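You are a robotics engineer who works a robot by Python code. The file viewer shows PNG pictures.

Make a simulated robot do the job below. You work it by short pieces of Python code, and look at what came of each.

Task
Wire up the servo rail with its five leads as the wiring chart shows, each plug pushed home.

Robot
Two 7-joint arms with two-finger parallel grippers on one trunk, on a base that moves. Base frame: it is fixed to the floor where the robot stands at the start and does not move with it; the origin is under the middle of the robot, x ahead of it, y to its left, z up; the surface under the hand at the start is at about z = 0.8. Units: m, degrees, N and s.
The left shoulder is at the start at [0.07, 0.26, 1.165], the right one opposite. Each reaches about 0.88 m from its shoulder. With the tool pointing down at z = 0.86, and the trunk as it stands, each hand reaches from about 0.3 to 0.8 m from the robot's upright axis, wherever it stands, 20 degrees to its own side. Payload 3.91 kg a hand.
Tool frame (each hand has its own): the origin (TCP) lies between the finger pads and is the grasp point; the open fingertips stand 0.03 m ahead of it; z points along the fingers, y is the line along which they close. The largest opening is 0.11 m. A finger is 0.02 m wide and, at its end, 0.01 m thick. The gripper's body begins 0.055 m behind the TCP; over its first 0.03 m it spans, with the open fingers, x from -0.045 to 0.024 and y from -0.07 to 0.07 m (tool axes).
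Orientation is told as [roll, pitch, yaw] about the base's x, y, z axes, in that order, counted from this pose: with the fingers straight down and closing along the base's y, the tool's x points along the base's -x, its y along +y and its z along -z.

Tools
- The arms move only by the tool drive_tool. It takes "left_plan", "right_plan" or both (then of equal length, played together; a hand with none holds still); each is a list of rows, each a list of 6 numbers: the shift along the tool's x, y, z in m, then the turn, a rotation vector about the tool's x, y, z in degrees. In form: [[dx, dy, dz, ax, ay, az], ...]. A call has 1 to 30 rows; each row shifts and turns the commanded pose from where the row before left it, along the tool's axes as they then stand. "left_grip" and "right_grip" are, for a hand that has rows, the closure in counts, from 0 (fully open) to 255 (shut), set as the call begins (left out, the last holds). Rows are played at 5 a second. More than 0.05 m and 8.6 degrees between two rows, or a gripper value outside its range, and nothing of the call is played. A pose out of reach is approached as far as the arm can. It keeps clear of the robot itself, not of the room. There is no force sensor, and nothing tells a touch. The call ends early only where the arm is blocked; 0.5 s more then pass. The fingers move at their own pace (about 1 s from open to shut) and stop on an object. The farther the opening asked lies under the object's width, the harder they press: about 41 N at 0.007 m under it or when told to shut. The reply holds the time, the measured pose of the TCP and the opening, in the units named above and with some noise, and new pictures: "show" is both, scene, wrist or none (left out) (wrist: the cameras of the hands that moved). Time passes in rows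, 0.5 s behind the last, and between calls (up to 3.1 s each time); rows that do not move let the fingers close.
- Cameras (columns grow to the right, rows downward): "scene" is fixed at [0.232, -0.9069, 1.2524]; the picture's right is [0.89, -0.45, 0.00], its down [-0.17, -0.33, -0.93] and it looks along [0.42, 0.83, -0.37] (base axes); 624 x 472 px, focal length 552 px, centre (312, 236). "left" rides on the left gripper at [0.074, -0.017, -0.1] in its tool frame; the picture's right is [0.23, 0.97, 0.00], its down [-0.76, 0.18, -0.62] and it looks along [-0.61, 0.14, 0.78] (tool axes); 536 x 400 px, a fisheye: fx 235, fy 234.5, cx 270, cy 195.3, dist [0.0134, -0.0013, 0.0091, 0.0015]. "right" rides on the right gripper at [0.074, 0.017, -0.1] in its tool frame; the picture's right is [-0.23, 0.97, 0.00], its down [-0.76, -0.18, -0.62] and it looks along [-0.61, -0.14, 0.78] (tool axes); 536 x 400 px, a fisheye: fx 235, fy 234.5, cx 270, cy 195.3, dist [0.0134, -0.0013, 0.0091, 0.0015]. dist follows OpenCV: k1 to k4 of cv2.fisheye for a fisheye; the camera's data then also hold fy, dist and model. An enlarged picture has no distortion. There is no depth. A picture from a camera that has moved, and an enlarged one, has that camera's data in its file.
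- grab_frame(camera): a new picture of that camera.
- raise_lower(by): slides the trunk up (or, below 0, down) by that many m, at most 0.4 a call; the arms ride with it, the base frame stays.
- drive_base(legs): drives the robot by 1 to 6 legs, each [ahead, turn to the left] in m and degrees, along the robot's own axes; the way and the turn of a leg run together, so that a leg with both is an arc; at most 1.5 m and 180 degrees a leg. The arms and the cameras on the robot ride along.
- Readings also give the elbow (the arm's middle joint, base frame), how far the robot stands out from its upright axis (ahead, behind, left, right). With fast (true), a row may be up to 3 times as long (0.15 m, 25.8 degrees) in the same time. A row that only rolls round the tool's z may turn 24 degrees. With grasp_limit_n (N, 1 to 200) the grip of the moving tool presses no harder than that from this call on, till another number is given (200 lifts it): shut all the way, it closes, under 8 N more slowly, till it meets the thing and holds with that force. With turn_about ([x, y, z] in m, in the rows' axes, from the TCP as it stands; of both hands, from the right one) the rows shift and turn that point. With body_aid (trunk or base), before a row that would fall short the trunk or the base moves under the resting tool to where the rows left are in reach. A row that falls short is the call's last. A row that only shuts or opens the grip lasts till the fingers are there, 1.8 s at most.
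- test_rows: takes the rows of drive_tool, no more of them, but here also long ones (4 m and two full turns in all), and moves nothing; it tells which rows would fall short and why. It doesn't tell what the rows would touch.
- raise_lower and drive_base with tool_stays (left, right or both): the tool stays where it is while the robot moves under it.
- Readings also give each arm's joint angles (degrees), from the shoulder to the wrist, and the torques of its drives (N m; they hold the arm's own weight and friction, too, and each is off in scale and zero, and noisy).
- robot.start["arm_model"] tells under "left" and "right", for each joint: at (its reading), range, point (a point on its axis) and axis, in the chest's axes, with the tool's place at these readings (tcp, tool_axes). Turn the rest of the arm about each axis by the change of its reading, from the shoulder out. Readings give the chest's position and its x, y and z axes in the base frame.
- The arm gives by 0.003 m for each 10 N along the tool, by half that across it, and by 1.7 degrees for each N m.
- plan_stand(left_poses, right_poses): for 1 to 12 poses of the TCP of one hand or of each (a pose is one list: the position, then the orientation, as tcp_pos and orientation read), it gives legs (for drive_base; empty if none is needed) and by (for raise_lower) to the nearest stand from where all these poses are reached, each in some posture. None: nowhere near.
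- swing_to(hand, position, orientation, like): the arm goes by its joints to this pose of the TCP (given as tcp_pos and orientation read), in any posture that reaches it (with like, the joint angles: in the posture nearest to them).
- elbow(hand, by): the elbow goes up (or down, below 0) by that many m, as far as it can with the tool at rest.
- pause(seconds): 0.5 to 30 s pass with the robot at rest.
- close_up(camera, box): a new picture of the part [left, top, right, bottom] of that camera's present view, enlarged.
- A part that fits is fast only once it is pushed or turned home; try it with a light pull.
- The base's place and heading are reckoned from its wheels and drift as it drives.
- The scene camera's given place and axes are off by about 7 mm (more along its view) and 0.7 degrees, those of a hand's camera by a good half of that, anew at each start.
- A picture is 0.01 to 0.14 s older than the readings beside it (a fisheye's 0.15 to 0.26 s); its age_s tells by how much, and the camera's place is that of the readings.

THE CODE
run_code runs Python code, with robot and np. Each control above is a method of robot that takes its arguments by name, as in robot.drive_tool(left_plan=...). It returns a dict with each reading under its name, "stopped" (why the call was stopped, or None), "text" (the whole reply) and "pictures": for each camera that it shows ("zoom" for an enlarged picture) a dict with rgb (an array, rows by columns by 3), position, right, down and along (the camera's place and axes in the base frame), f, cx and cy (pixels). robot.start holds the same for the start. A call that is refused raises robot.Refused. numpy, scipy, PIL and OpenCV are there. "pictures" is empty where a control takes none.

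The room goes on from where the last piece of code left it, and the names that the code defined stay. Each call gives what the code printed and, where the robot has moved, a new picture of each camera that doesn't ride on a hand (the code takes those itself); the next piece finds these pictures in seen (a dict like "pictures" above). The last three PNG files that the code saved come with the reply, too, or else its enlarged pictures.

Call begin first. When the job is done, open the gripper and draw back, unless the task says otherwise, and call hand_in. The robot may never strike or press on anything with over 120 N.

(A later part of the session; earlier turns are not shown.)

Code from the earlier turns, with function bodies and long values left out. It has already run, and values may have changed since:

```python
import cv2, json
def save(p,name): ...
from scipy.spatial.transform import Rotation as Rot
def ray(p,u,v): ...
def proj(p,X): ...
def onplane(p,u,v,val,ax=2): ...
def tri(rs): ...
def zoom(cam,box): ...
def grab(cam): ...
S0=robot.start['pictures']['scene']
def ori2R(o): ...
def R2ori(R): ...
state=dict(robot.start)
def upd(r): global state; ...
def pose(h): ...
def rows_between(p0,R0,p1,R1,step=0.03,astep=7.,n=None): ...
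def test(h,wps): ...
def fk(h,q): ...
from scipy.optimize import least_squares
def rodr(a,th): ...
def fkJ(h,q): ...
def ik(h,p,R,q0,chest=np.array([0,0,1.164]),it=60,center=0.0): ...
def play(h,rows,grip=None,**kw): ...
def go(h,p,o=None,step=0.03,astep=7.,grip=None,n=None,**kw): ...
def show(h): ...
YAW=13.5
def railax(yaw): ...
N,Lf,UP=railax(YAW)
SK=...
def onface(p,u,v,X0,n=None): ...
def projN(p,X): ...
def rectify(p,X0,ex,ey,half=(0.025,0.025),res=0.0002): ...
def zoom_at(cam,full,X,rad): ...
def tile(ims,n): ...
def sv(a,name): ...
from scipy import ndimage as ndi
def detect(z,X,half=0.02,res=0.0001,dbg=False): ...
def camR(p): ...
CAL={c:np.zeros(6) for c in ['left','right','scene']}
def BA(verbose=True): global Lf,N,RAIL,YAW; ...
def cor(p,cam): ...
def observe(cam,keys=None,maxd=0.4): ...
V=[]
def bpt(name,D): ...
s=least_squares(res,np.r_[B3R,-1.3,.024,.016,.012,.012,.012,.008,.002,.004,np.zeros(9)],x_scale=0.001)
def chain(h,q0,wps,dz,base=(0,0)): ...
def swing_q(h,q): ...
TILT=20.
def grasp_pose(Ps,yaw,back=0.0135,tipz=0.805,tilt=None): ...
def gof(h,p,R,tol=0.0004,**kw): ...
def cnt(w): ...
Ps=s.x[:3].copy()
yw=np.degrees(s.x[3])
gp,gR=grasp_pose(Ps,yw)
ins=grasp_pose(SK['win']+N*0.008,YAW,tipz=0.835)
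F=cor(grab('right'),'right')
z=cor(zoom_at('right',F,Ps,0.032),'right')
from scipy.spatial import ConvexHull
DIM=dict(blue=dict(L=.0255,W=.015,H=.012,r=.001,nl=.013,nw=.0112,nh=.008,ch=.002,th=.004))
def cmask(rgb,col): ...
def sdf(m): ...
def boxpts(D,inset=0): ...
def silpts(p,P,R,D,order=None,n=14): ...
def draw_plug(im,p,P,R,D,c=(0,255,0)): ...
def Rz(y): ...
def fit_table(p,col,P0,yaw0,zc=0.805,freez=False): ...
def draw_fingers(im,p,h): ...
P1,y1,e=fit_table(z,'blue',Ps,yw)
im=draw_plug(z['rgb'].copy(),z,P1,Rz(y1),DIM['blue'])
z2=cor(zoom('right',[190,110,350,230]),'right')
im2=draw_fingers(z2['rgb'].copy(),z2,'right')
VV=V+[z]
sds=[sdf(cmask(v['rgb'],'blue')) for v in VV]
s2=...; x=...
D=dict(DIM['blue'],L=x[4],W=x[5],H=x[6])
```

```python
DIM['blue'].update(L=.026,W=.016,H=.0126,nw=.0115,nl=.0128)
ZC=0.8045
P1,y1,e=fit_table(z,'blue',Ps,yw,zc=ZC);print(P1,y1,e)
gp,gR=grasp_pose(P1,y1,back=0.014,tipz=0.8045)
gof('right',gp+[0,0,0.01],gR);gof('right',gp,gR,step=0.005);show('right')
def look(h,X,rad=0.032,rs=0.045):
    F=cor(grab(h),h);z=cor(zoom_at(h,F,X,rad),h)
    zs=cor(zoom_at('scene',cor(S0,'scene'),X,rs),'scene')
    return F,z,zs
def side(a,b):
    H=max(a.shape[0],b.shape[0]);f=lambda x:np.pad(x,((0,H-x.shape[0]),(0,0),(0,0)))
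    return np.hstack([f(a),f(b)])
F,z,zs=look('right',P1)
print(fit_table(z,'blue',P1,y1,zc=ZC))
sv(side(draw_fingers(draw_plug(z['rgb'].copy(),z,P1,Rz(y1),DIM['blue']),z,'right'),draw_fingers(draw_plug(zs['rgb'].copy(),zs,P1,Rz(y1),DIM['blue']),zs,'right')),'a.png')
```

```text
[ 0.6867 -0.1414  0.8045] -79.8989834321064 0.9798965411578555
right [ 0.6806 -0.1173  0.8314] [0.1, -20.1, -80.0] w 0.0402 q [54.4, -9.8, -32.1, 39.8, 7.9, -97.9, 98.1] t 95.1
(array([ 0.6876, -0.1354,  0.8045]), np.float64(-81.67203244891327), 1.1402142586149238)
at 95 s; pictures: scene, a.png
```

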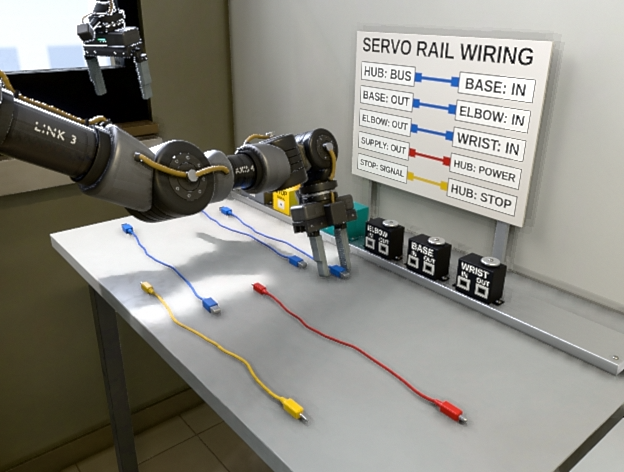

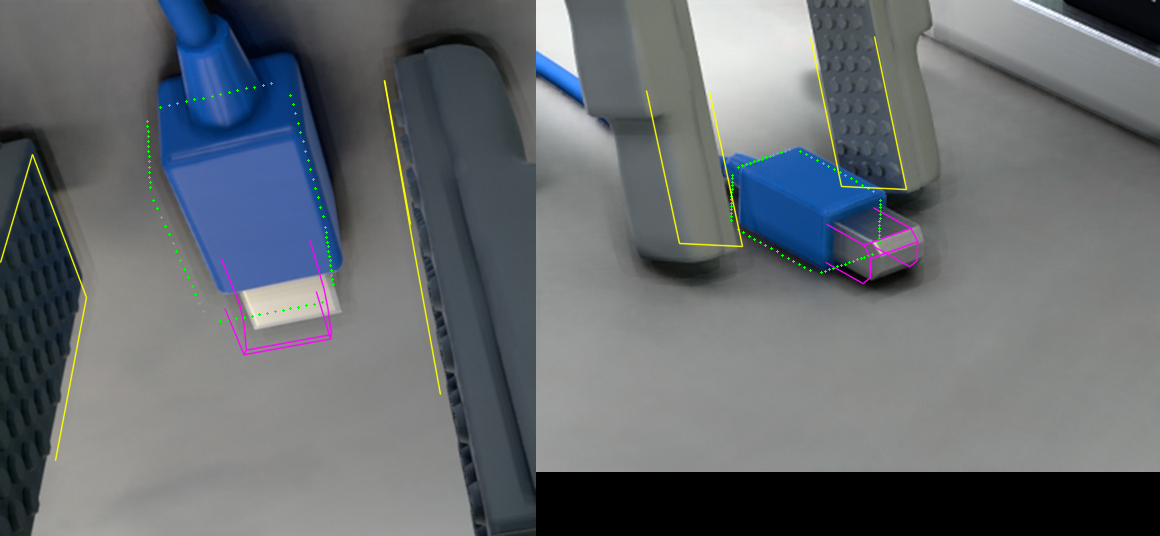

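```python
def camtool(p,h):
    t,R=pose(h);q=p.get('raw',p);return R.T@(q['position']-t)*1e3, (R.T@camR(q)).T.round(3).tolist()
print(camtool(z,'right'),z['age_s'],gp)
upd(robot.pause(seconds=1));show('right');print(state['right_joint torques'],state['chest position'])
F,z,zs=look('right',P1);print(camtool(z,'right'))
print(fit_table(z,'blue',P1,y1,zc=ZC),fit_table(z,'blue',P1,y1,zc=ZC,freez=True))
sv(side(draw_fingers(draw_plug(z['rgb'].copy(),z,P1,Rz(y1),DIM['blue']),z,'right'),draw_fingers(draw_plug(zs['rgb'].copy(),zs,P1,Rz(y1),DIM['blue']),zs,'right')),'a.png')
```

```text
(array([  73.4341,   17.7997, -100.2107]), [[-0.225, 0.974, 0.001], [-0.763, -0.175, -0.622], [-0.606, -0.14, 0.783]]) 0.2 [ 0.6825 -0.1175  0.8327]
right [ 0.6809 -0.1173  0.8317] [0.1, -20.1, -80.0] w 0.0402 q [54.4, -9.8, -32.1, 39.9, 7.9, -97.9, 98.1] t 96.1
[24.82, -5.15, -0.59, 7.44, 0.39, -0.27, -0.05] [0.0013, -0.0001, 1.2182]
(array([  73.4504,   17.7013, -100.2168]), [[-0.225, 0.974, -0.0], [-0.763, -0.176, -0.622], [-0.606, -0.139, 0.783]])
(array([ 0.6883, -0.1395,  0.8045]), np.float64(-80.35568870161306), 1.0988121883508968) (array([ 0.6886, -0.1417,  0.8028]), np.float64(-79.27842279039038), 0.716341324867785)
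at 96 s; pictures: scene, a.png
```

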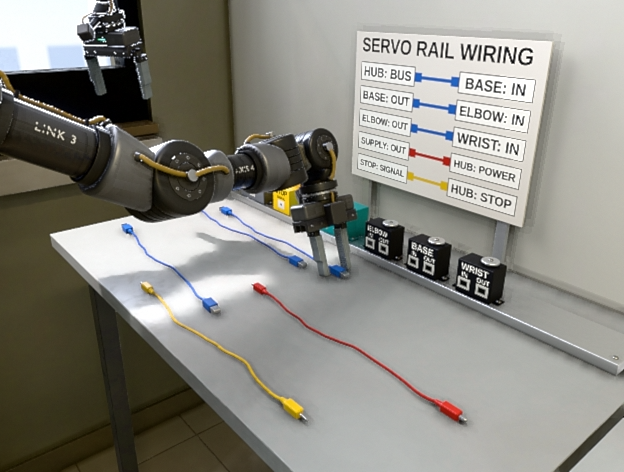

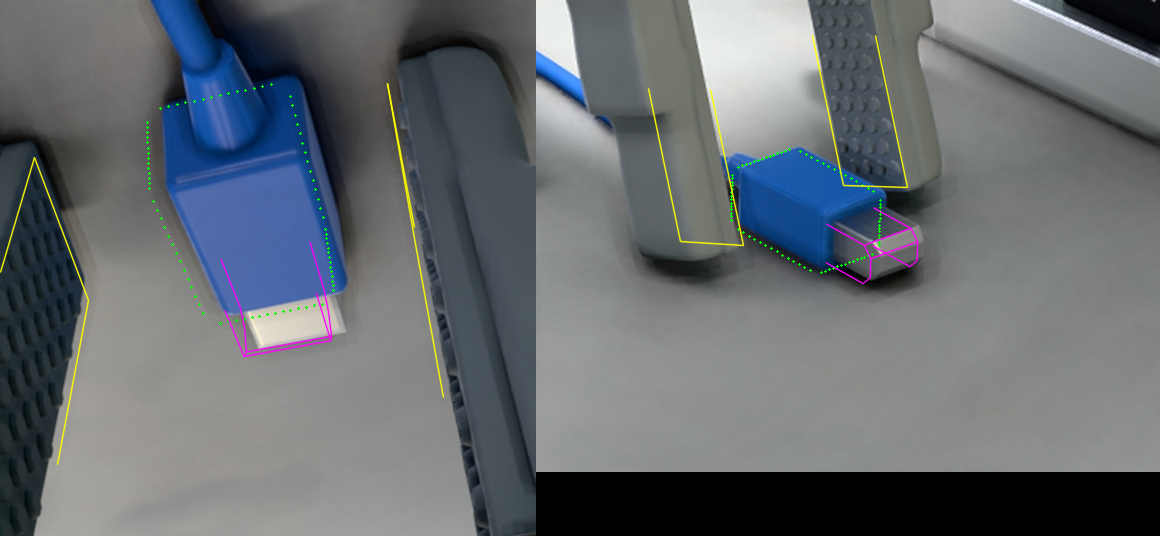

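```python
Z6=[0.]*6
def rel(h,d,rv=(0,0,0),n=1,hold=3,grip=None,**kw):
    p0,R0=pose(h)
    rows=rows_between(p0,R0,p0+np.array(d,float),Rot.from_rotvec(np.radians(rv)).as_matrix()@R0,n=n)+[Z6]*hold
    return play(h,rows,grip,**kw)
for d in [(0.001,0,0),(0.001,0,0),(0.001,0,0),(0,0,0.001),(0,0,0)]:
    p0=pose('right')[0];rel('right',d);print(d,(pose('right')[0]-p0)*1e3,state['right_orientation'],state['clock'])
show('right')
```

```text
(0.001, 0, 0) [1.6 0.7 0.6] [0.1, -20.1, -80.0] 97.0
(0.001, 0, 0) [ 0.5  0.2 -0.3] [0.1, -20.1, -80.0] 98.2
(0.001, 0, 0) [ 1.2 -2.2  0. ] [0.1, -20.1, -80.0] 99.1
(0, 0, 0.001) [0.9 0.1 0.9] [0.1, -20.1, -80.0] 100.0
(0, 0, 0) [0. 0. 0.] [0.1, -20.1, -80.0] 100.9
right [ 0.6851 -0.1185  0.8329] [0.1, -20.1, -80.0] w 0.0402 q [55.0, -10.1, -31.8, 38.7, 7.8, -97.3, 98.0] t 100.9
at 101 s; pictures: scene
```

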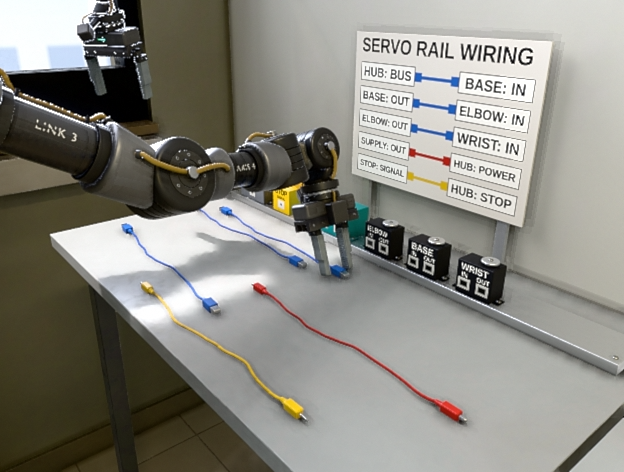

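```python
def plug_rel():
    F=cor(grab('right'),'right');z=cor(zoom_at('right',F,P1,0.032),'right')
    P,y,e=fit_table(z,'blue',P1,y1,zc=ZC,freez=True)
    return z['position']-P,y
c0,_=plug_rel();p0=pose('right')[0];tot=np.zeros(3)
for d in [(0,0,0.002),(-0.001,0,0),(-0.001,0,0),(0,0.001,0),(0,0.001,0),(0.002,0,0),(0,-0.002,0),(0,0,-0.002)]:
    rel('right',d);tot+=d;c,y=plug_rel()
    print(tot*1e3,'read',(pose('right')[0]-p0)*1e3,'cam',((c-c0)*1e3).round(1),round(y,1),state['right_orientation'])
```

```text
[0. 0. 2.] read [-0.2  1.2  1.8] cam [0.  0.4 1.7] -79.2 [0.1, -20.1, -80.0]
[-1.  0.  2.] read [-1.7  1.9  2.4] cam [-0.6  0.7  1.4] -79.3 [0.1, -20.1, -80.0]
[-2.  0.  2.] read [-2.5  1.1  2.8] cam [-1.6  0.3  2.2] -79.4 [0.1, -20.1, -80.0]
[-2.  1.  2.] read [-2.6  2.5  2.6] cam [-1.2  1.4  1.8] -79.3 [0.1, -20.1, -80.0]
[-2.  2.  2.] read [-3.   2.   1.8] cam [-1.8  1.7  1.6] -79.4 [0.1, -20.1, -80.0]
[0. 2. 2.] read [-0.7  3.4  1.9] cam [0.1 2.5 1. ] -79.4 [0.1, -20.1, -80.0]
[0. 0. 2.] read [-0.5  1.5  2.3] cam [0.1 0.5 0.9] -79.3 [0.1, -20.1, -80.0]
[0. 0. 0.] read [ 0.   0.6 -0.4] cam [ 0.5  0.4 -0.7] -79.4 [0.1, -20.1, -80.0]
at 108 s; pictures: scene, 400_zoom.png, 403_zoom.png, 406_zoom.png
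```

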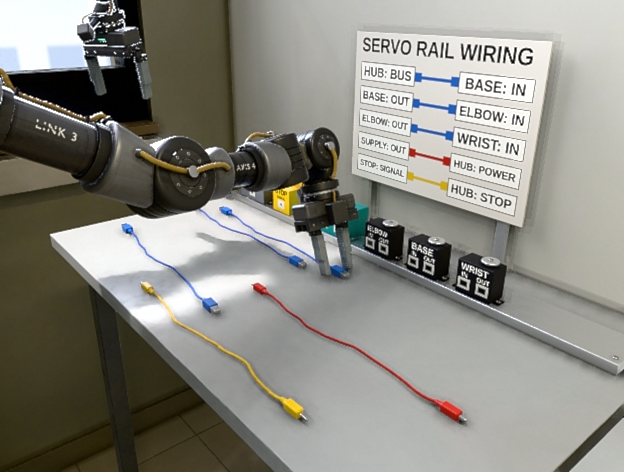

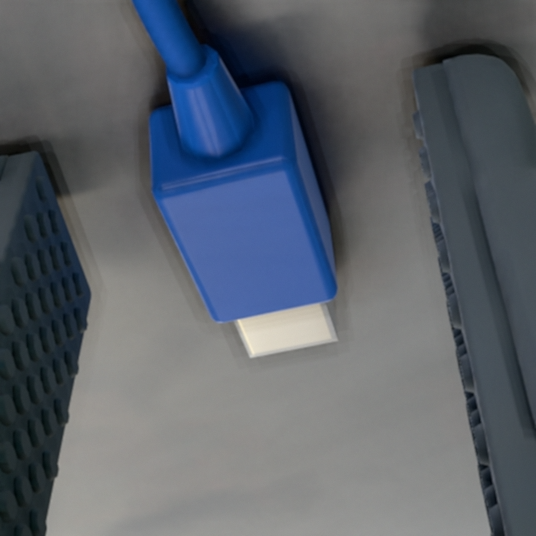

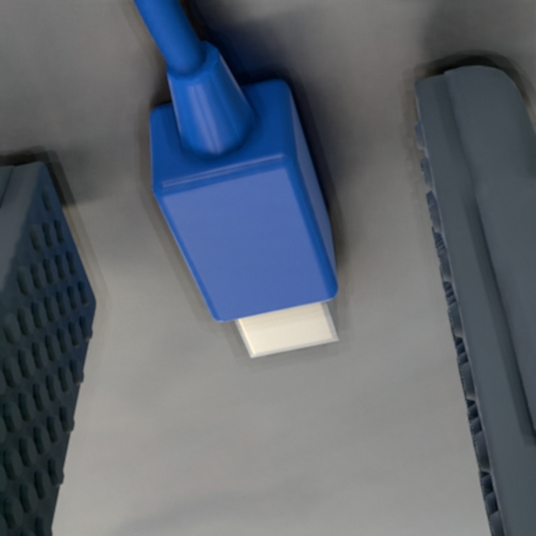

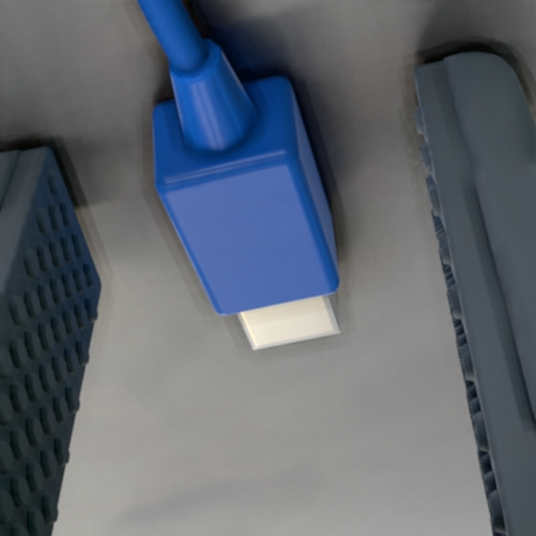

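```python
CMD={h:pose(h) for h in ['left','right']}
CMD['right']=(np.array([0.6847,-0.1177,0.8329]),ori2R([0.05,-20.05,-79.95]))
def sync(h,k=0.3):
    p,R=CMD[h];pm,Rm=pose(h)
    CMD[h]=(p+k*(pm-p),Rot.from_rotvec(k*Rot.from_matrix(Rm@R.T).as_rotvec()).as_matrix()@R)
def err(h):
    p,R=CMD[h];pm,Rm=pose(h);d=pm-p
    return np.array([d@N,d@Lf,d[2]]).round(4)*1e3,np.degrees(Rot.from_matrix(Rm@R.T).as_rotvec()).round(1)
def mv(h,p=None,R=None,step=0.025,astep=6.,grip=None,hold=3,k=0.25,n=None,via=(),**kw):
    p0,R0=CMD[h];p=p0 if p is None else np.array(p,float);R=R0 if R is None else (ori2R(R) if np.ndim(R)==1 else R)
    rows=[]
    for q,Q in list(via)+[(p,R)]:
        Q=R0 if Q is None else (ori2R(Q) if np.ndim(Q)==1 else Q)
        rows+=rows_between(p0,R0,np.array(q,float),Q,step,astep,n);p0,R0=np.array(q,float),Q
    r=play(h,rows+[Z6]*hold,grip,**kw);CMD[h]=(p,R)
    e=err(h)
    if r['stopped'] or 'out of reach' in r['text'] or 'short' in r['text']:
        print('!!',[l for l in r['text'].split('\n') if 'reach' in l or 'short' in l or 'block' in l],e);sync(h,1)
    elif np.abs(e[0]).max()>4 or np.abs(e[1]).max()>1.5: print('!! off',e)
    elif k: sync(h,k)
    return r
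def dmv(h,d,**kw): return mv(h,CMD[h][0]+np.array(d,float),**kw)
def grip(h,c,hold=3,**kw): return play(h,[Z6]*(1+hold),c,**kw)
_F=grab('right');t,R=pose('right');CT={'right':(R.T@(_F['position']-t),R.T@camR(_F))}
_F=grab('left');t,R=pose('left');CT['left']=(R.T@(_F['position']-t),R.T@camR(_F));print(CT)
grip('right',255,hold=6);show('right');print(err('right'))
F,z,zs=look('right',P1);a=side(z['rgb'],zs['rgb'])
dmv('right',[0,0,0.02],step=0.005);show('right')
F,z,zs=look('right',P1+[0,0,0.02]);b=side(z['rgb'],zs['rgb'])
sv(np.vstack([a,b]),'a.png')
```

```text
{'right': (array([ 0.0742,  0.016 , -0.1003]), array([[-0.2281, -0.7613, -0.6069],
       [ 0.9737, -0.1787, -0.1416],
       [-0.0008, -0.6233,  0.782 ]])), 'left': (array([ 0.0745, -0.0176, -0.1005]), array([[ 0.224 , -0.7618, -0.6078],
       [ 0.9746,  0.174 ,  0.141 ],
       [-0.0017, -0.6239,  0.7815]]))}
right [ 0.6852 -0.1177  0.8323] [0.1, -20.1, -80.0] w 0.0147 q [55.2, -10.2, -31.8, 38.1, 7.9, -97.0, 97.9] t 110.1
(array([ 0.5, -0.1, -0.6]), array([-0. , -0.1, -0. ]))
right [ 0.6855 -0.1187  0.8525] [0.1, -20.1, -80.0] w 0.0147 q [55.4, -9.5, -32.0, 41.9, 8.3, -100.7, 97.2] t 111.8
at 112 s; pictures: scene, a.png
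```

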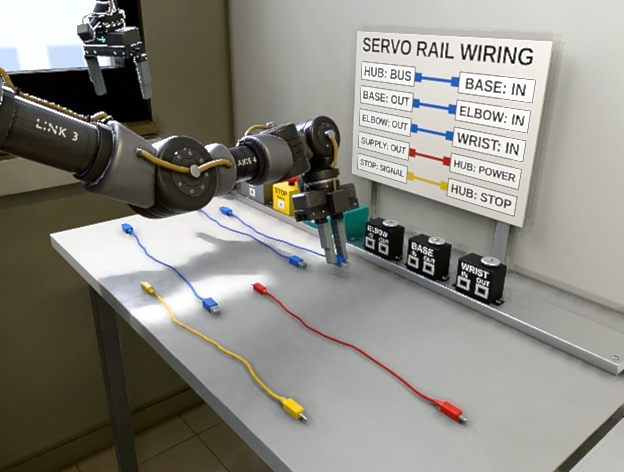

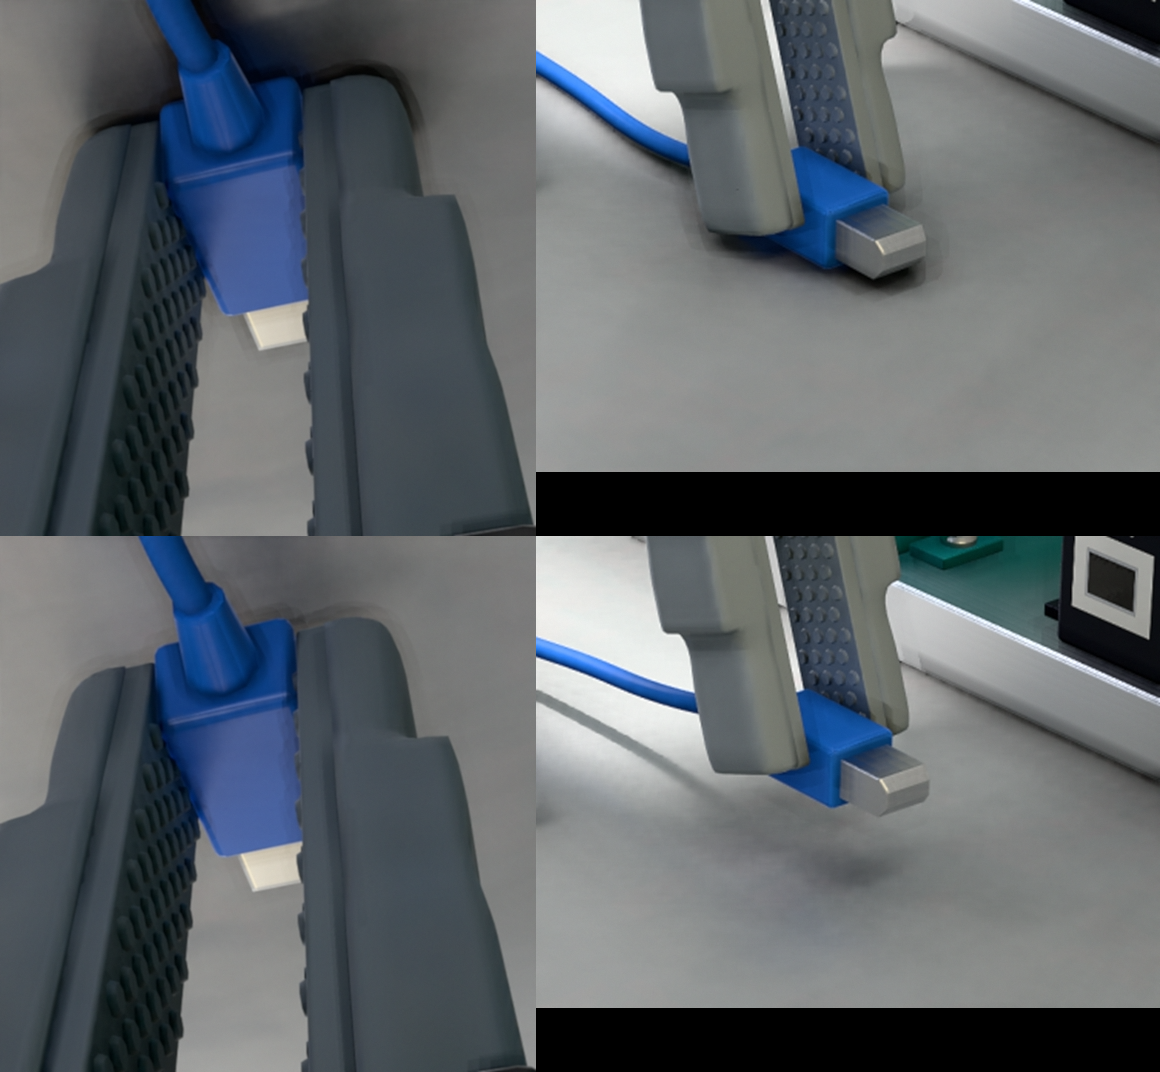

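```python
tg,Rg=CMD['right'][0]-[0,0,0.02],CMD['right'][1]
INH=Rg.T@(np.array([0.6886,-0.1410,0.8038])-tg);print(INH);INH[1]=0
RIN=ori2R([0,-TILT,0]).T   # plug axes in tool frame
def tcp_for(sock,gap,col='blue',dl=0,dz=0,inh=None):
    R=ori2R([0,-TILT,YAW]);Ps=SK[sock]-N*(gap+DIM[col]['nl'])+Lf*dl+UP*dz
    return Ps-R@(INH if inh is None else inh),R
p,R=tcp_for('win',0.025)
mv('right',p,R,via=[(CMD['right'][0]+[0,0,0.02],None),(p-N*0.02+[0,0,0.02],R)],step=0.015,astep=5);show('right');print(err('right'),state['right_elbow'],state['chest position'])
F,z,zs=look('right',SK['win']-N*0.015,rad=0.06,rs=0.06);sv(side(z['rgb'],zs['rgb']),'a.png');save(F,'b.png')
```

```text
[-0.012  -0.0004  0.0352]
right [ 0.7527 -0.3238  0.8633] [0.2, -19.8, 12.6] w 0.0147 q [54.4, 8.7, 8.2, 44.0, -36.1, -78.7, 12.0] t 117.1
(array([-0.5,  0.1, -0.6]), array([0.1, 0.2, 0.1])) [0.3893, -0.3194, 1.0272] [0.0012, -0.0003, 1.2182]
at 117 s; pictures: scene, a.png, b.png
```

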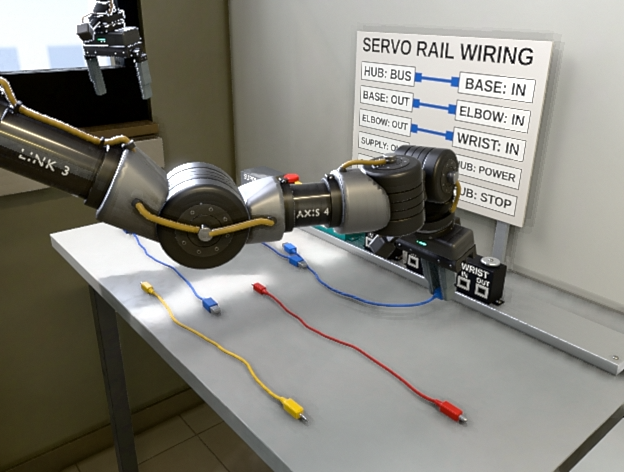

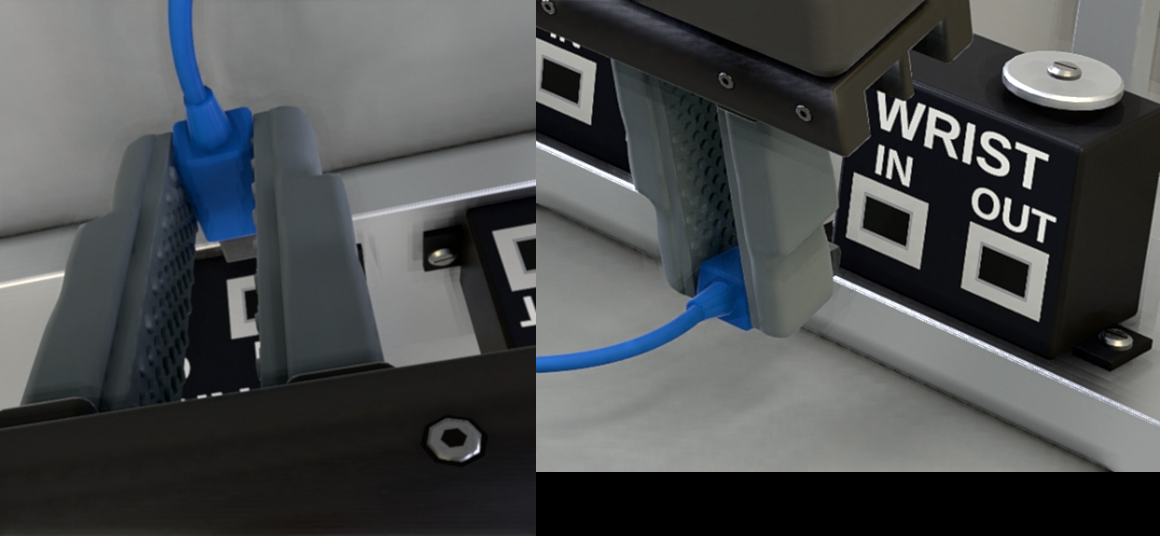

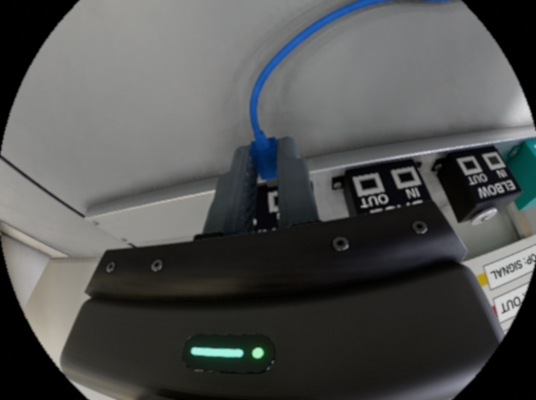

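```python
FW,FH=0.0222,0.01825
def moved(p,dp,rv):
    q=dict(p);q['position']=p['position']+dp;R2=Rot.from_rotvec(rv).as_matrix()@camR(p);q['right'],q['down'],q['along']=R2.T;return q
def like(z,F):
    q=dict(z)
    Rrel=camR(F['raw']).T@camR(z);q['position']=F['position'];q['right'],q['down'],q['along']=(camR(F)@Rrel).T;q['raw']=z;return q
def locate(h,maxd=0.33,verbose=True):
    F=cor(grab(h),h);ob=[]
    for k,X in SK.items():
        d=X-F['position']
        if np.linalg.norm(d)>maxd or d@F['along']/np.linalg.norm(d)<0.5: continue
        z=zoom_at(h,F,X,0.03)
        if z is None: continue
        z=like(z,F);b=detect(z,X)
        if b is None or abs(b[1]/b[2]-FW/FH)>0.02: continue
        cs=[b[0]+Lf*sx*b[1]/2+UP*sy*b[2]/2 for sx in(-1,1) for sy in(-1,1)]
        ob.append((k,[(c-F['position'])/np.linalg.norm(c-F['position']) for c in cs],[X+Lf*sx*FW/2+UP*sy*FH/2 for sx in(-1,1) for sy in(-1,1)]))
    def res(x):
        R=Rot.from_rotvec(x[3:]).as_matrix();r=[]
        for k,ds,Xs in ob:
            for d,X in zip(ds,Xs):
                v=X-F['position']-x[:3];d=R@d;r+=list((v-d*(v@d))/0.00015)
        return np.r_[r,x[:3]/0.0015,x[3:]/np.radians(0.25)]
    s=least_squares(res,np.zeros(6),x_scale=0.001,loss='soft_l1')
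    if verbose: print('locate',[o[0] for o in ob],'shift NLU',(np.array([N,Lf,UP])@s.x[:3]*1e3).round(1),'rot',np.degrees(s.x[3:]).round(2),'rms',round(float(s.fun[:-6].std()*0.15),2) if ob else None)
    return moved(F,s.x[:3],s.x[3:])
def draw_sock(im,p,k):
    X=SK[k]
    hw,hh=(0.0064,0.0045) if k in('bus','ein','eout','bin','bout','win','wout') else (0,0)
    for a,b in [(FW/2,FH/2),(hw,hh)]:
        u=projN(p,np.array([X+Lf*sx*a+UP*sy*b for sx,sy in[(-1,-1),(-1,1),(1,1),(1,-1)]]))*16
        cv2.polylines(im,[u.round().astype(np.int32)],True,(255,80,0),1,cv2.LINE_AA,4)
    u=projN(p,X).round().astype(int);cv2.drawMarker(im,(int(u[0]),int(u[1])),(255,80,0),cv2.MARKER_CROSS,9)
    return im
def tool_from_cam(F,h):
    # tool pose consistent with a registered camera
    raw=F['raw'];t,R=pose(h)
    c,Rc=CT[h];Rc2=Rc@Rot.from_rotvec(CAL[h][3:]).as_matrix();c2=c+Rc@CAL[h][:3]
    Rt=camR(F)@Rc2.T;return F['position']-Rt@c2,Rt
CT['right']=(np.array([0.0739,0.0170,-0.1002]),CT['right'][1]);CT['left']=(np.array([0.0739,-0.0170,-0.1002]),CT['left'][1])
G=locate('right');t,R=tool_from_cam(G,'right');print(t,R2ori(R),CMD['right'][0])
z=like(zoom_at('right',G,SK['win']-N*0.03,0.035),G)
im=draw_sock(draw_plug(z['rgb'].copy(),z,t+R@INH,R@RIN,DIM['blue']),z,'win')
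sv(cv2.resize(im,None,fx=1.8,fy=1.8,interpolation=cv2.INTER_CUBIC),'a.png')
```

```text
locate ['ein', 'eout', 'bin', 'bout'] shift NLU [-0.2  0.6  0.3] rot [-0.    0.02  0.02] rms 0.04
[ 0.7525 -0.3235  0.8637] [  0.1432 -19.7453  12.4881] [ 0.7532 -0.3238  0.8639]
at 117 s; pictures: a.png
```

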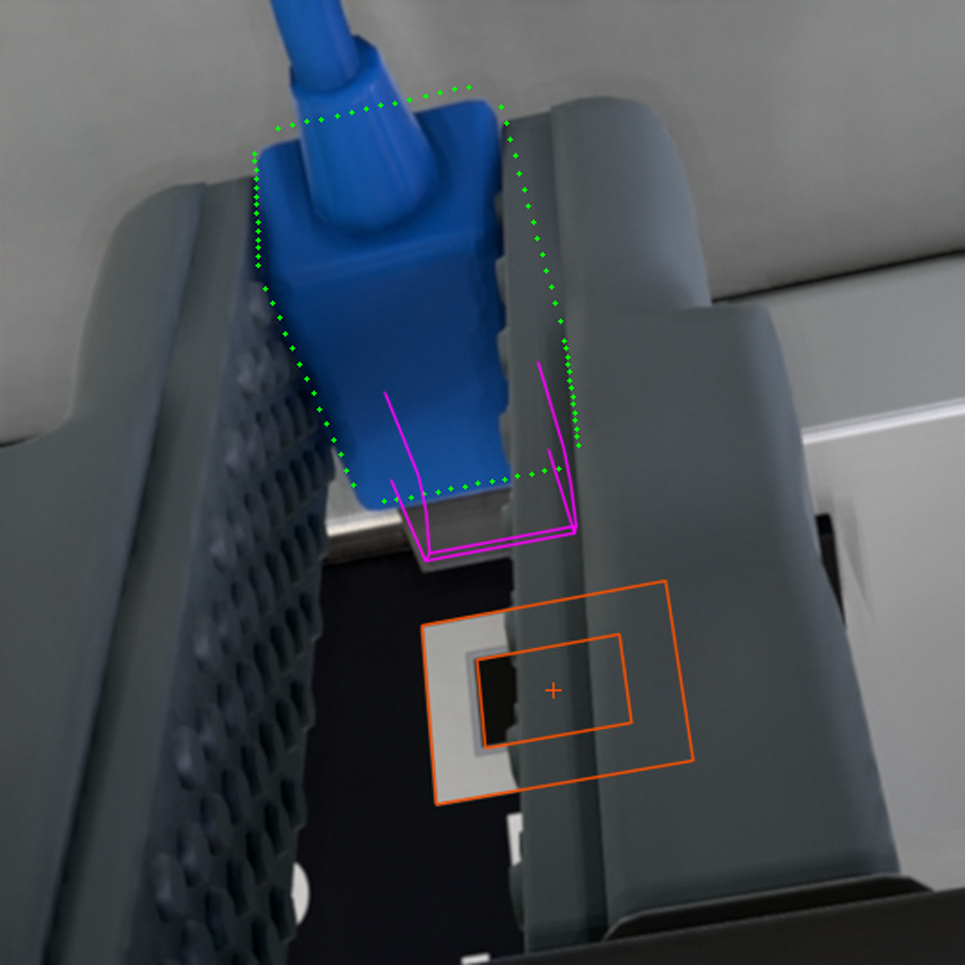

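```python
def cam_in_tool(h):
    c,Rc=CT[h];return c+Rc@CAL[h][:3],Rc@Rot.from_rotvec(CAL[h][3:]).as_matrix()
Rr=ori2R([0.1,-20.1,-80.0])
INH0=cam_in_tool('right')[0]-Rr.T@c;print(INH0*1e3,INH*1e3)
def fit_inhand(h,G,col,inh0,pitch0=0.):
    D=DIM[col];t,R=tool_from_cam(G,h)
    z=like(zoom_at(h,G,t+R@(inh0+RIN[:,0]*-0.005),0.03),G)
    sd=sdf(cmask(z['rgb'],col));sg=1 if h=='right' else -1
    w=state[h+'_gripper_width']/2-0.0003
    poly=projN(z,t+np.array([[.0105,sg*w,.03],[-.0105,sg*w,.03],[-.0105,sg*w,-.03],[.0105,sg*w,-.03],[.0105,sg*.03,-.03],[.0105,sg*.03,.03],[-.0105,sg*.03,.03]])@R.T).astype(np.float32)
    poly=cv2.convexHull(poly)
    vd=inh0-cam_in_tool(h)[0];vd/=np.linalg.norm(vd)
    def PR(x): return t+R@(inh0+x[:3]),R@RIN@Rot.from_euler('y',x[3],degrees=True).as_matrix()
    x=np.array([0,0,0,pitch0])
    for sc in(8,3,1):
        uv,order=silpts(z,*PR(x),D)
        ok=np.array([cv2.pointPolygonTest(poly,(float(u[0]),float(u[1])),True)<-6 for u in uv])
        def res(x):
            uv,_=silpts(z,*PR(x),D,order);uv=uv[ok]
            return np.r_[ndi.map_coordinates(sd,[uv[:,1],uv[:,0]],order=1,mode='nearest'),np.repeat([(x[:3]@vd)/0.0008,(x[3]-pitch0)/1.5],9)]
        s=least_squares(res,x,x_scale=[.001,.001,.001,1],loss='cauchy',f_scale=sc);x=s.x
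    print('inhand shift',(x[:3]*1e3).round(2),'depth',round(x[:3]@vd*1e3,2),'pitch',round(x[3],1),'med',np.median(np.abs(s.fun[:-18])).round(2))
    return inh0+x[:3],x[3],z
def offs(G,h,sock,col,inh,pitch=0):
    t,R=tool_from_cam(G,h);Rp=R@RIN@Rot.from_euler('y',pitch,degrees=True).as_matrix()
    tip=t+R@inh+Rp[:,0]*DIM[col]['nl'];d=tip-SK[sock]
    e=Rot.from_matrix(Rz(YAW).T@Rp).as_euler('xyz',degrees=True)
    return np.array([d@N,d@Lf,d[2]]),e,t+R@inh,Rp
def view(h,G,sock,col,inh,pitch=0,name='a.png',rad=0.028):
    d,e,P,Rp=offs(G,h,sock,col,inh,pitch);print('tip-socket NLU mm',(d*1e3).round(2),'rpy',e.round(1))
    z=like(zoom_at(h,G,P+Rp[:,0]*0.003,rad),G)
    im=draw_sock(draw_plug(z['rgb'].copy(),z,P,Rp,DIM[col]),z,sock)
    zs=cor(zoom_at('scene',cor(S0,'scene'),SK[sock]-N*0.012,0.035),'scene')
    ims=draw_sock(draw_plug(zs['rgb'].copy(),zs,P,Rp,DIM[col]),zs,sock)
    sv(side(im,ims),name);return d,e
INH,PIT,z=fit_inhand('right',G,'blue',INH0)
d,e=view('right',G,'win','blue',INH,PIT)
```

```text
[-12.6969  -0.5531  36.3936] [-11.9773   0.      35.2472]
inhand shift [-0.49 -0.25 -0.53] depth -0.16 pitch -0.3 med 2.03
tip-socket NLU mm [-24.53  -0.2   -0.73] rpy [ 0.1 -0.   0. ]
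at 117 s; pictures: a.png
```

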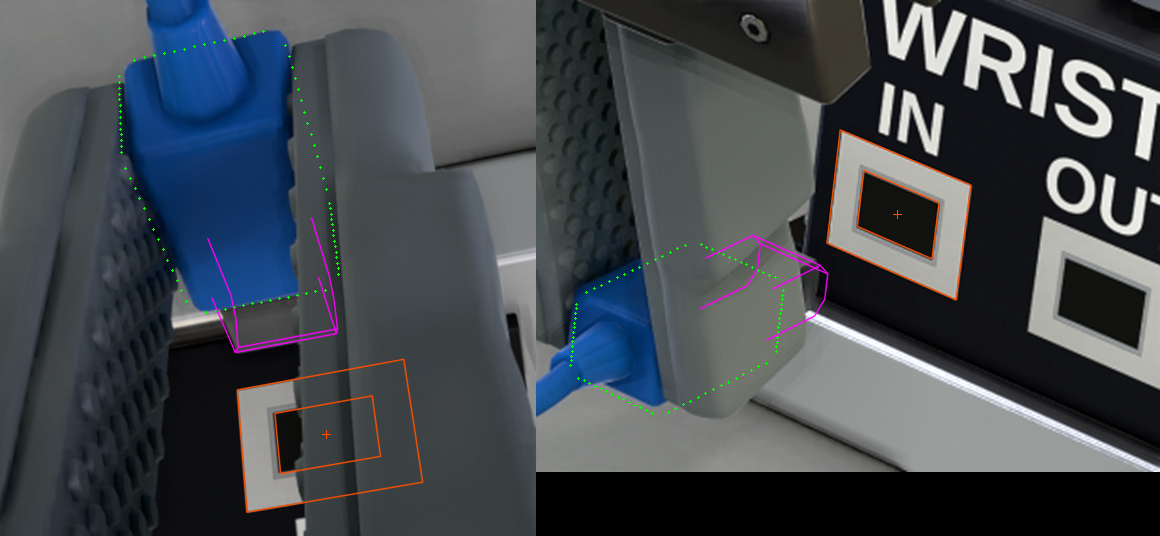

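```python
def big(z,P,Rp,col,sock,sc=2):
    q=dict(z);q['f']=z['f']*sc;q['cx']=(z['cx']+.5)*sc-.5;q['cy']=(z['cy']+.5)*sc-.5
    im=cv2.resize(z['rgb'],None,fx=sc,fy=sc,interpolation=cv2.INTER_CUBIC)
    im=(255*(im/255.)**0.75).astype(np.uint8)
    return draw_sock(draw_plug(im,q,P,Rp,DIM[col]),q,sock)
d,e,P,Rp=offs(G,'right','win','blue',INH,PIT)
zs=cor(zoom_at('scene',cor(S0,'scene'),P,0.02),'scene');print(zs['f'],zs['rgb'].shape)
sv(big(zs,P,Rp,'blue','win'),'a.png')
sv(big(z,P,Rp,'blue','win'),'b.png')
for v in (N,Lf,UP): print(projN(zs,P+v*0.001)-projN(zs,P),projN(z,P+v*0.001)-projN(z,P))
```

```text
6510.8 (472, 624, 3)
[ 4.6972 -2.2949] [1.7753 4.8974]
[-6.1553 -2.7861] [ 8.1384 -1.6059]
[ 0.7466 -6.6814] [0.6344 6.6261]
at 117 s; pictures: a.png, b.png
```

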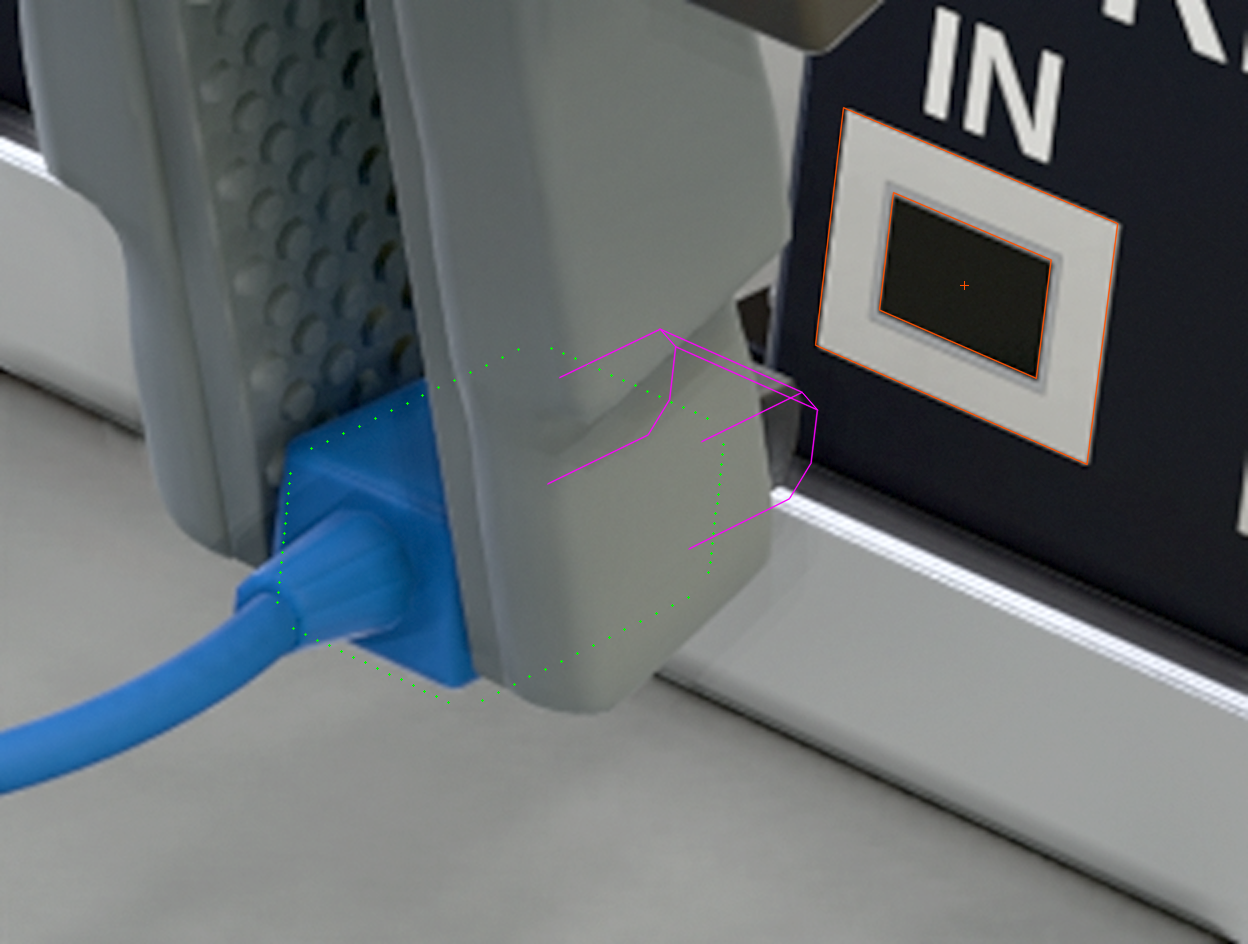

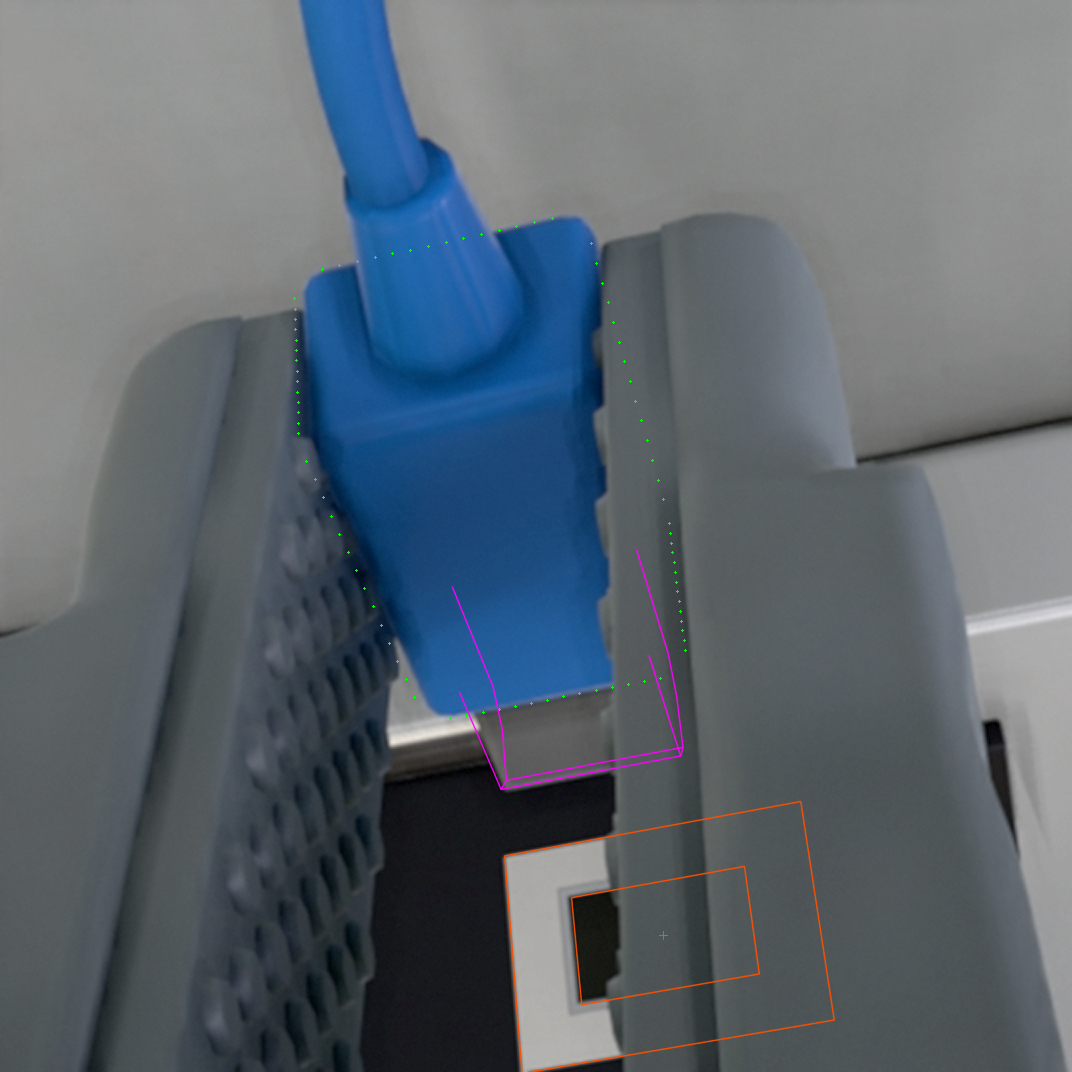

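```python
t,R=tool_from_cam(G,'right')
INH=INH+R.T@(-N*0.00085+Lf*0.00068+UP*0.0008);print(INH*1e3)
d,e,P,Rp=offs(G,'right','win','blue',INH,PIT);print(d*1e3)
def nlu(a,b,c): return N*a+Lf*b+UP*c
dmv('right',nlu(-0.003-d[0],-d[1],-d[2]),step=0.005,k=0,hold=4);print(err('right'))
G=locate('right');d,e=view('right',G,'win','blue',INH,PIT)
```

```text
[-12.66    -0.1159  34.8216]
[-25.3796   0.4751   0.0734]
(array([-0.3, -0.2, -1.6]), array([ 0.1,  0.3, -0.1]))
locate ['ein', 'eout', 'bin', 'bout'] shift NLU [-0.2 -0.2 -0.6] rot [-0.02  0.02 -0.03] rms 0.06
tip-socket NLU mm [-3.5  -0.36  0.68] rpy [0.2 0.  0. ]
at 119 s; pictures: scene, a.png
```

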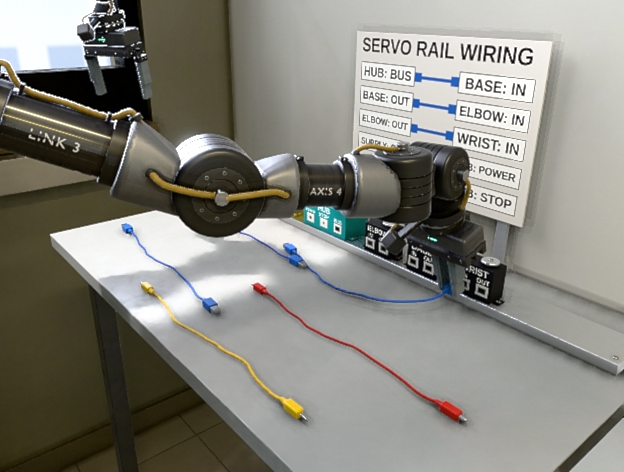

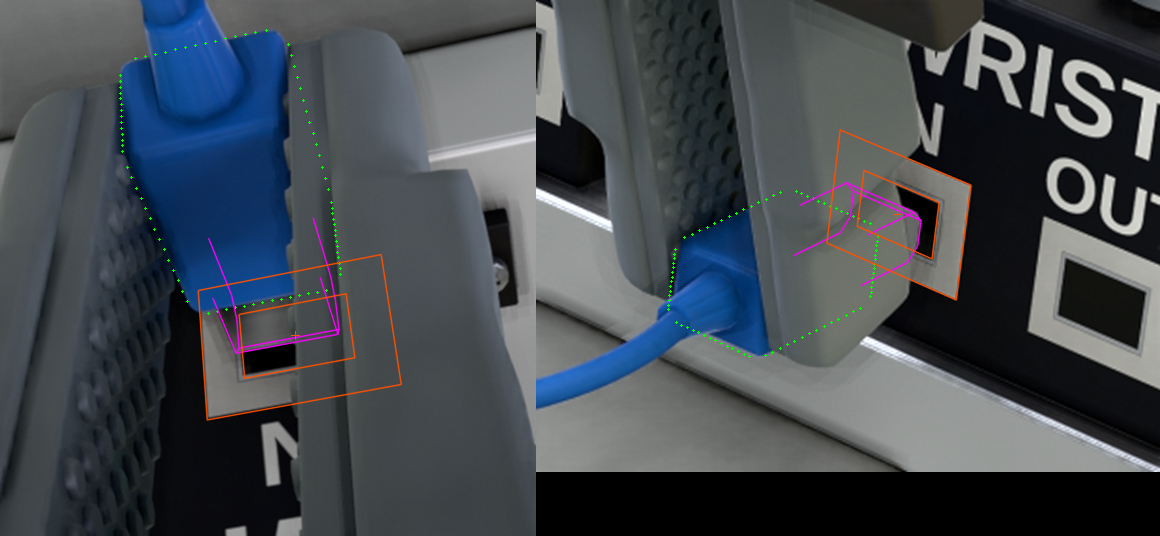

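```python
dmv('right',nlu(0,-d[1],-d[2]),k=0);T0=np.array(state['right_joint torques'])
def force(h,T0):
    q=np.array(state[h+'_joint angles']);J=fkJ(h,q)[2];dT=np.array(state[h+'_joint torques'])-T0
    Fv=np.linalg.lstsq(J[:3].T,dT,rcond=None)[0];return np.array([Fv@N,Fv@Lf,Fv[2]]).round(1)
dmv('right',nlu(0.009,0,0),step=0.0015,k=0);print(err('right'),force('right',T0))
G=locate('right');d,e=view('right',G,'win','blue',INH,PIT)
```

```text
(array([-0.8, -1.1,  0.6]), array([0. , 0.5, 0. ])) [4.2 0.7 0.8]
locate ['ein', 'eout', 'bin', 'bout'] shift NLU [ 0.  -0.4  0.2] rot [ 0.18 -0.03  0.01] rms 0.06
tip-socket NLU mm [ 4.03 -0.09  0.18] rpy [0.2 0.2 0.1]
at 122 s; pictures: scene, a.png
```

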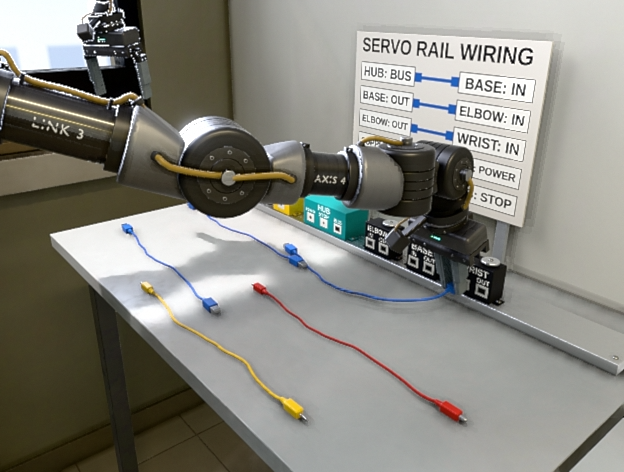

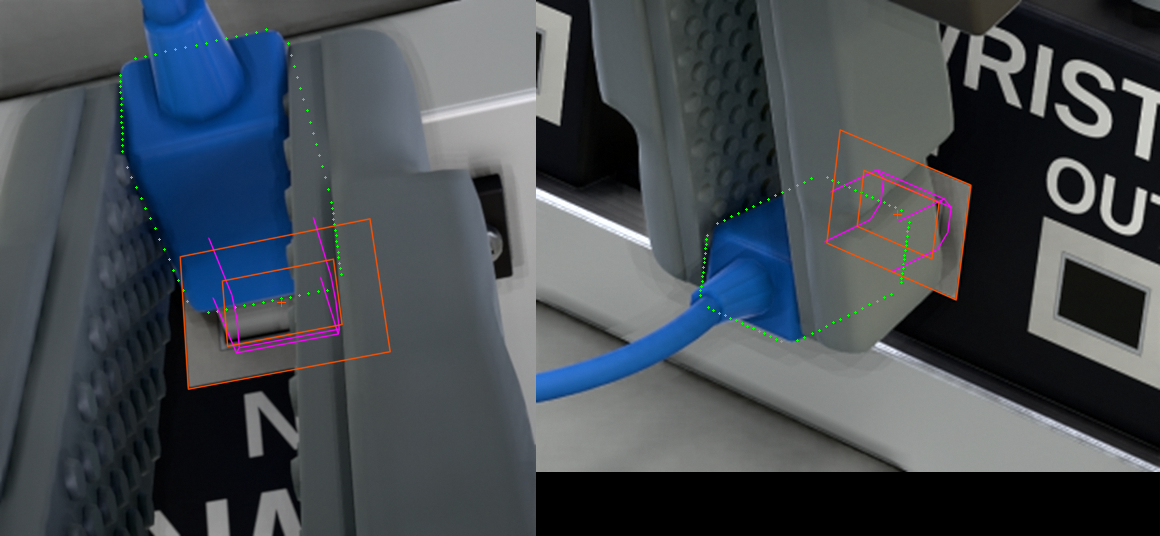

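```python
cm=0.0055
for stp in [0.003,0.003,0.002,0.002]:
    dmv('right',nlu(stp,0,0),step=0.001,k=0);cm+=stp
    G=locate('right',verbose=False);d,e,P,Rp=offs(G,'right','win','blue',INH,PIT);f=force('right',T0)
    print('cmd',round(cm*1e3,1),'tip',(d*1e3).round(1),e.round(1),'F',f)
    if cm-d[0]>0.005: break
d,e=view('right',G,'win','blue',INH,PIT)
```

```text
cmd 8.5 tip [7.1 0.  0.2] [0.2 0.3 0. ] F [4.7 0.4 0.7]
cmd 11.5 tip [7.9 0.  0.3] [ 0.2  0.5 -0.2] F [8.2 1.9 0.3]
cmd 13.5 tip [10.2  0.1  0.2] [ 0.2  0.4 -0. ] F [7.3 2.  0.9]
!! off (array([-5. , -0.1,  0.4]), array([ 0.1,  0.7, -0. ]))
cmd 15.5 tip [11.9  0.2  0.2] [ 0.2  0.4 -0.1] F [8.  1.3 0.5]
tip-socket NLU mm [11.86  0.19  0.25] rpy [ 0.2  0.4 -0.1]
at 127 s; pictures: scene, a.png
```

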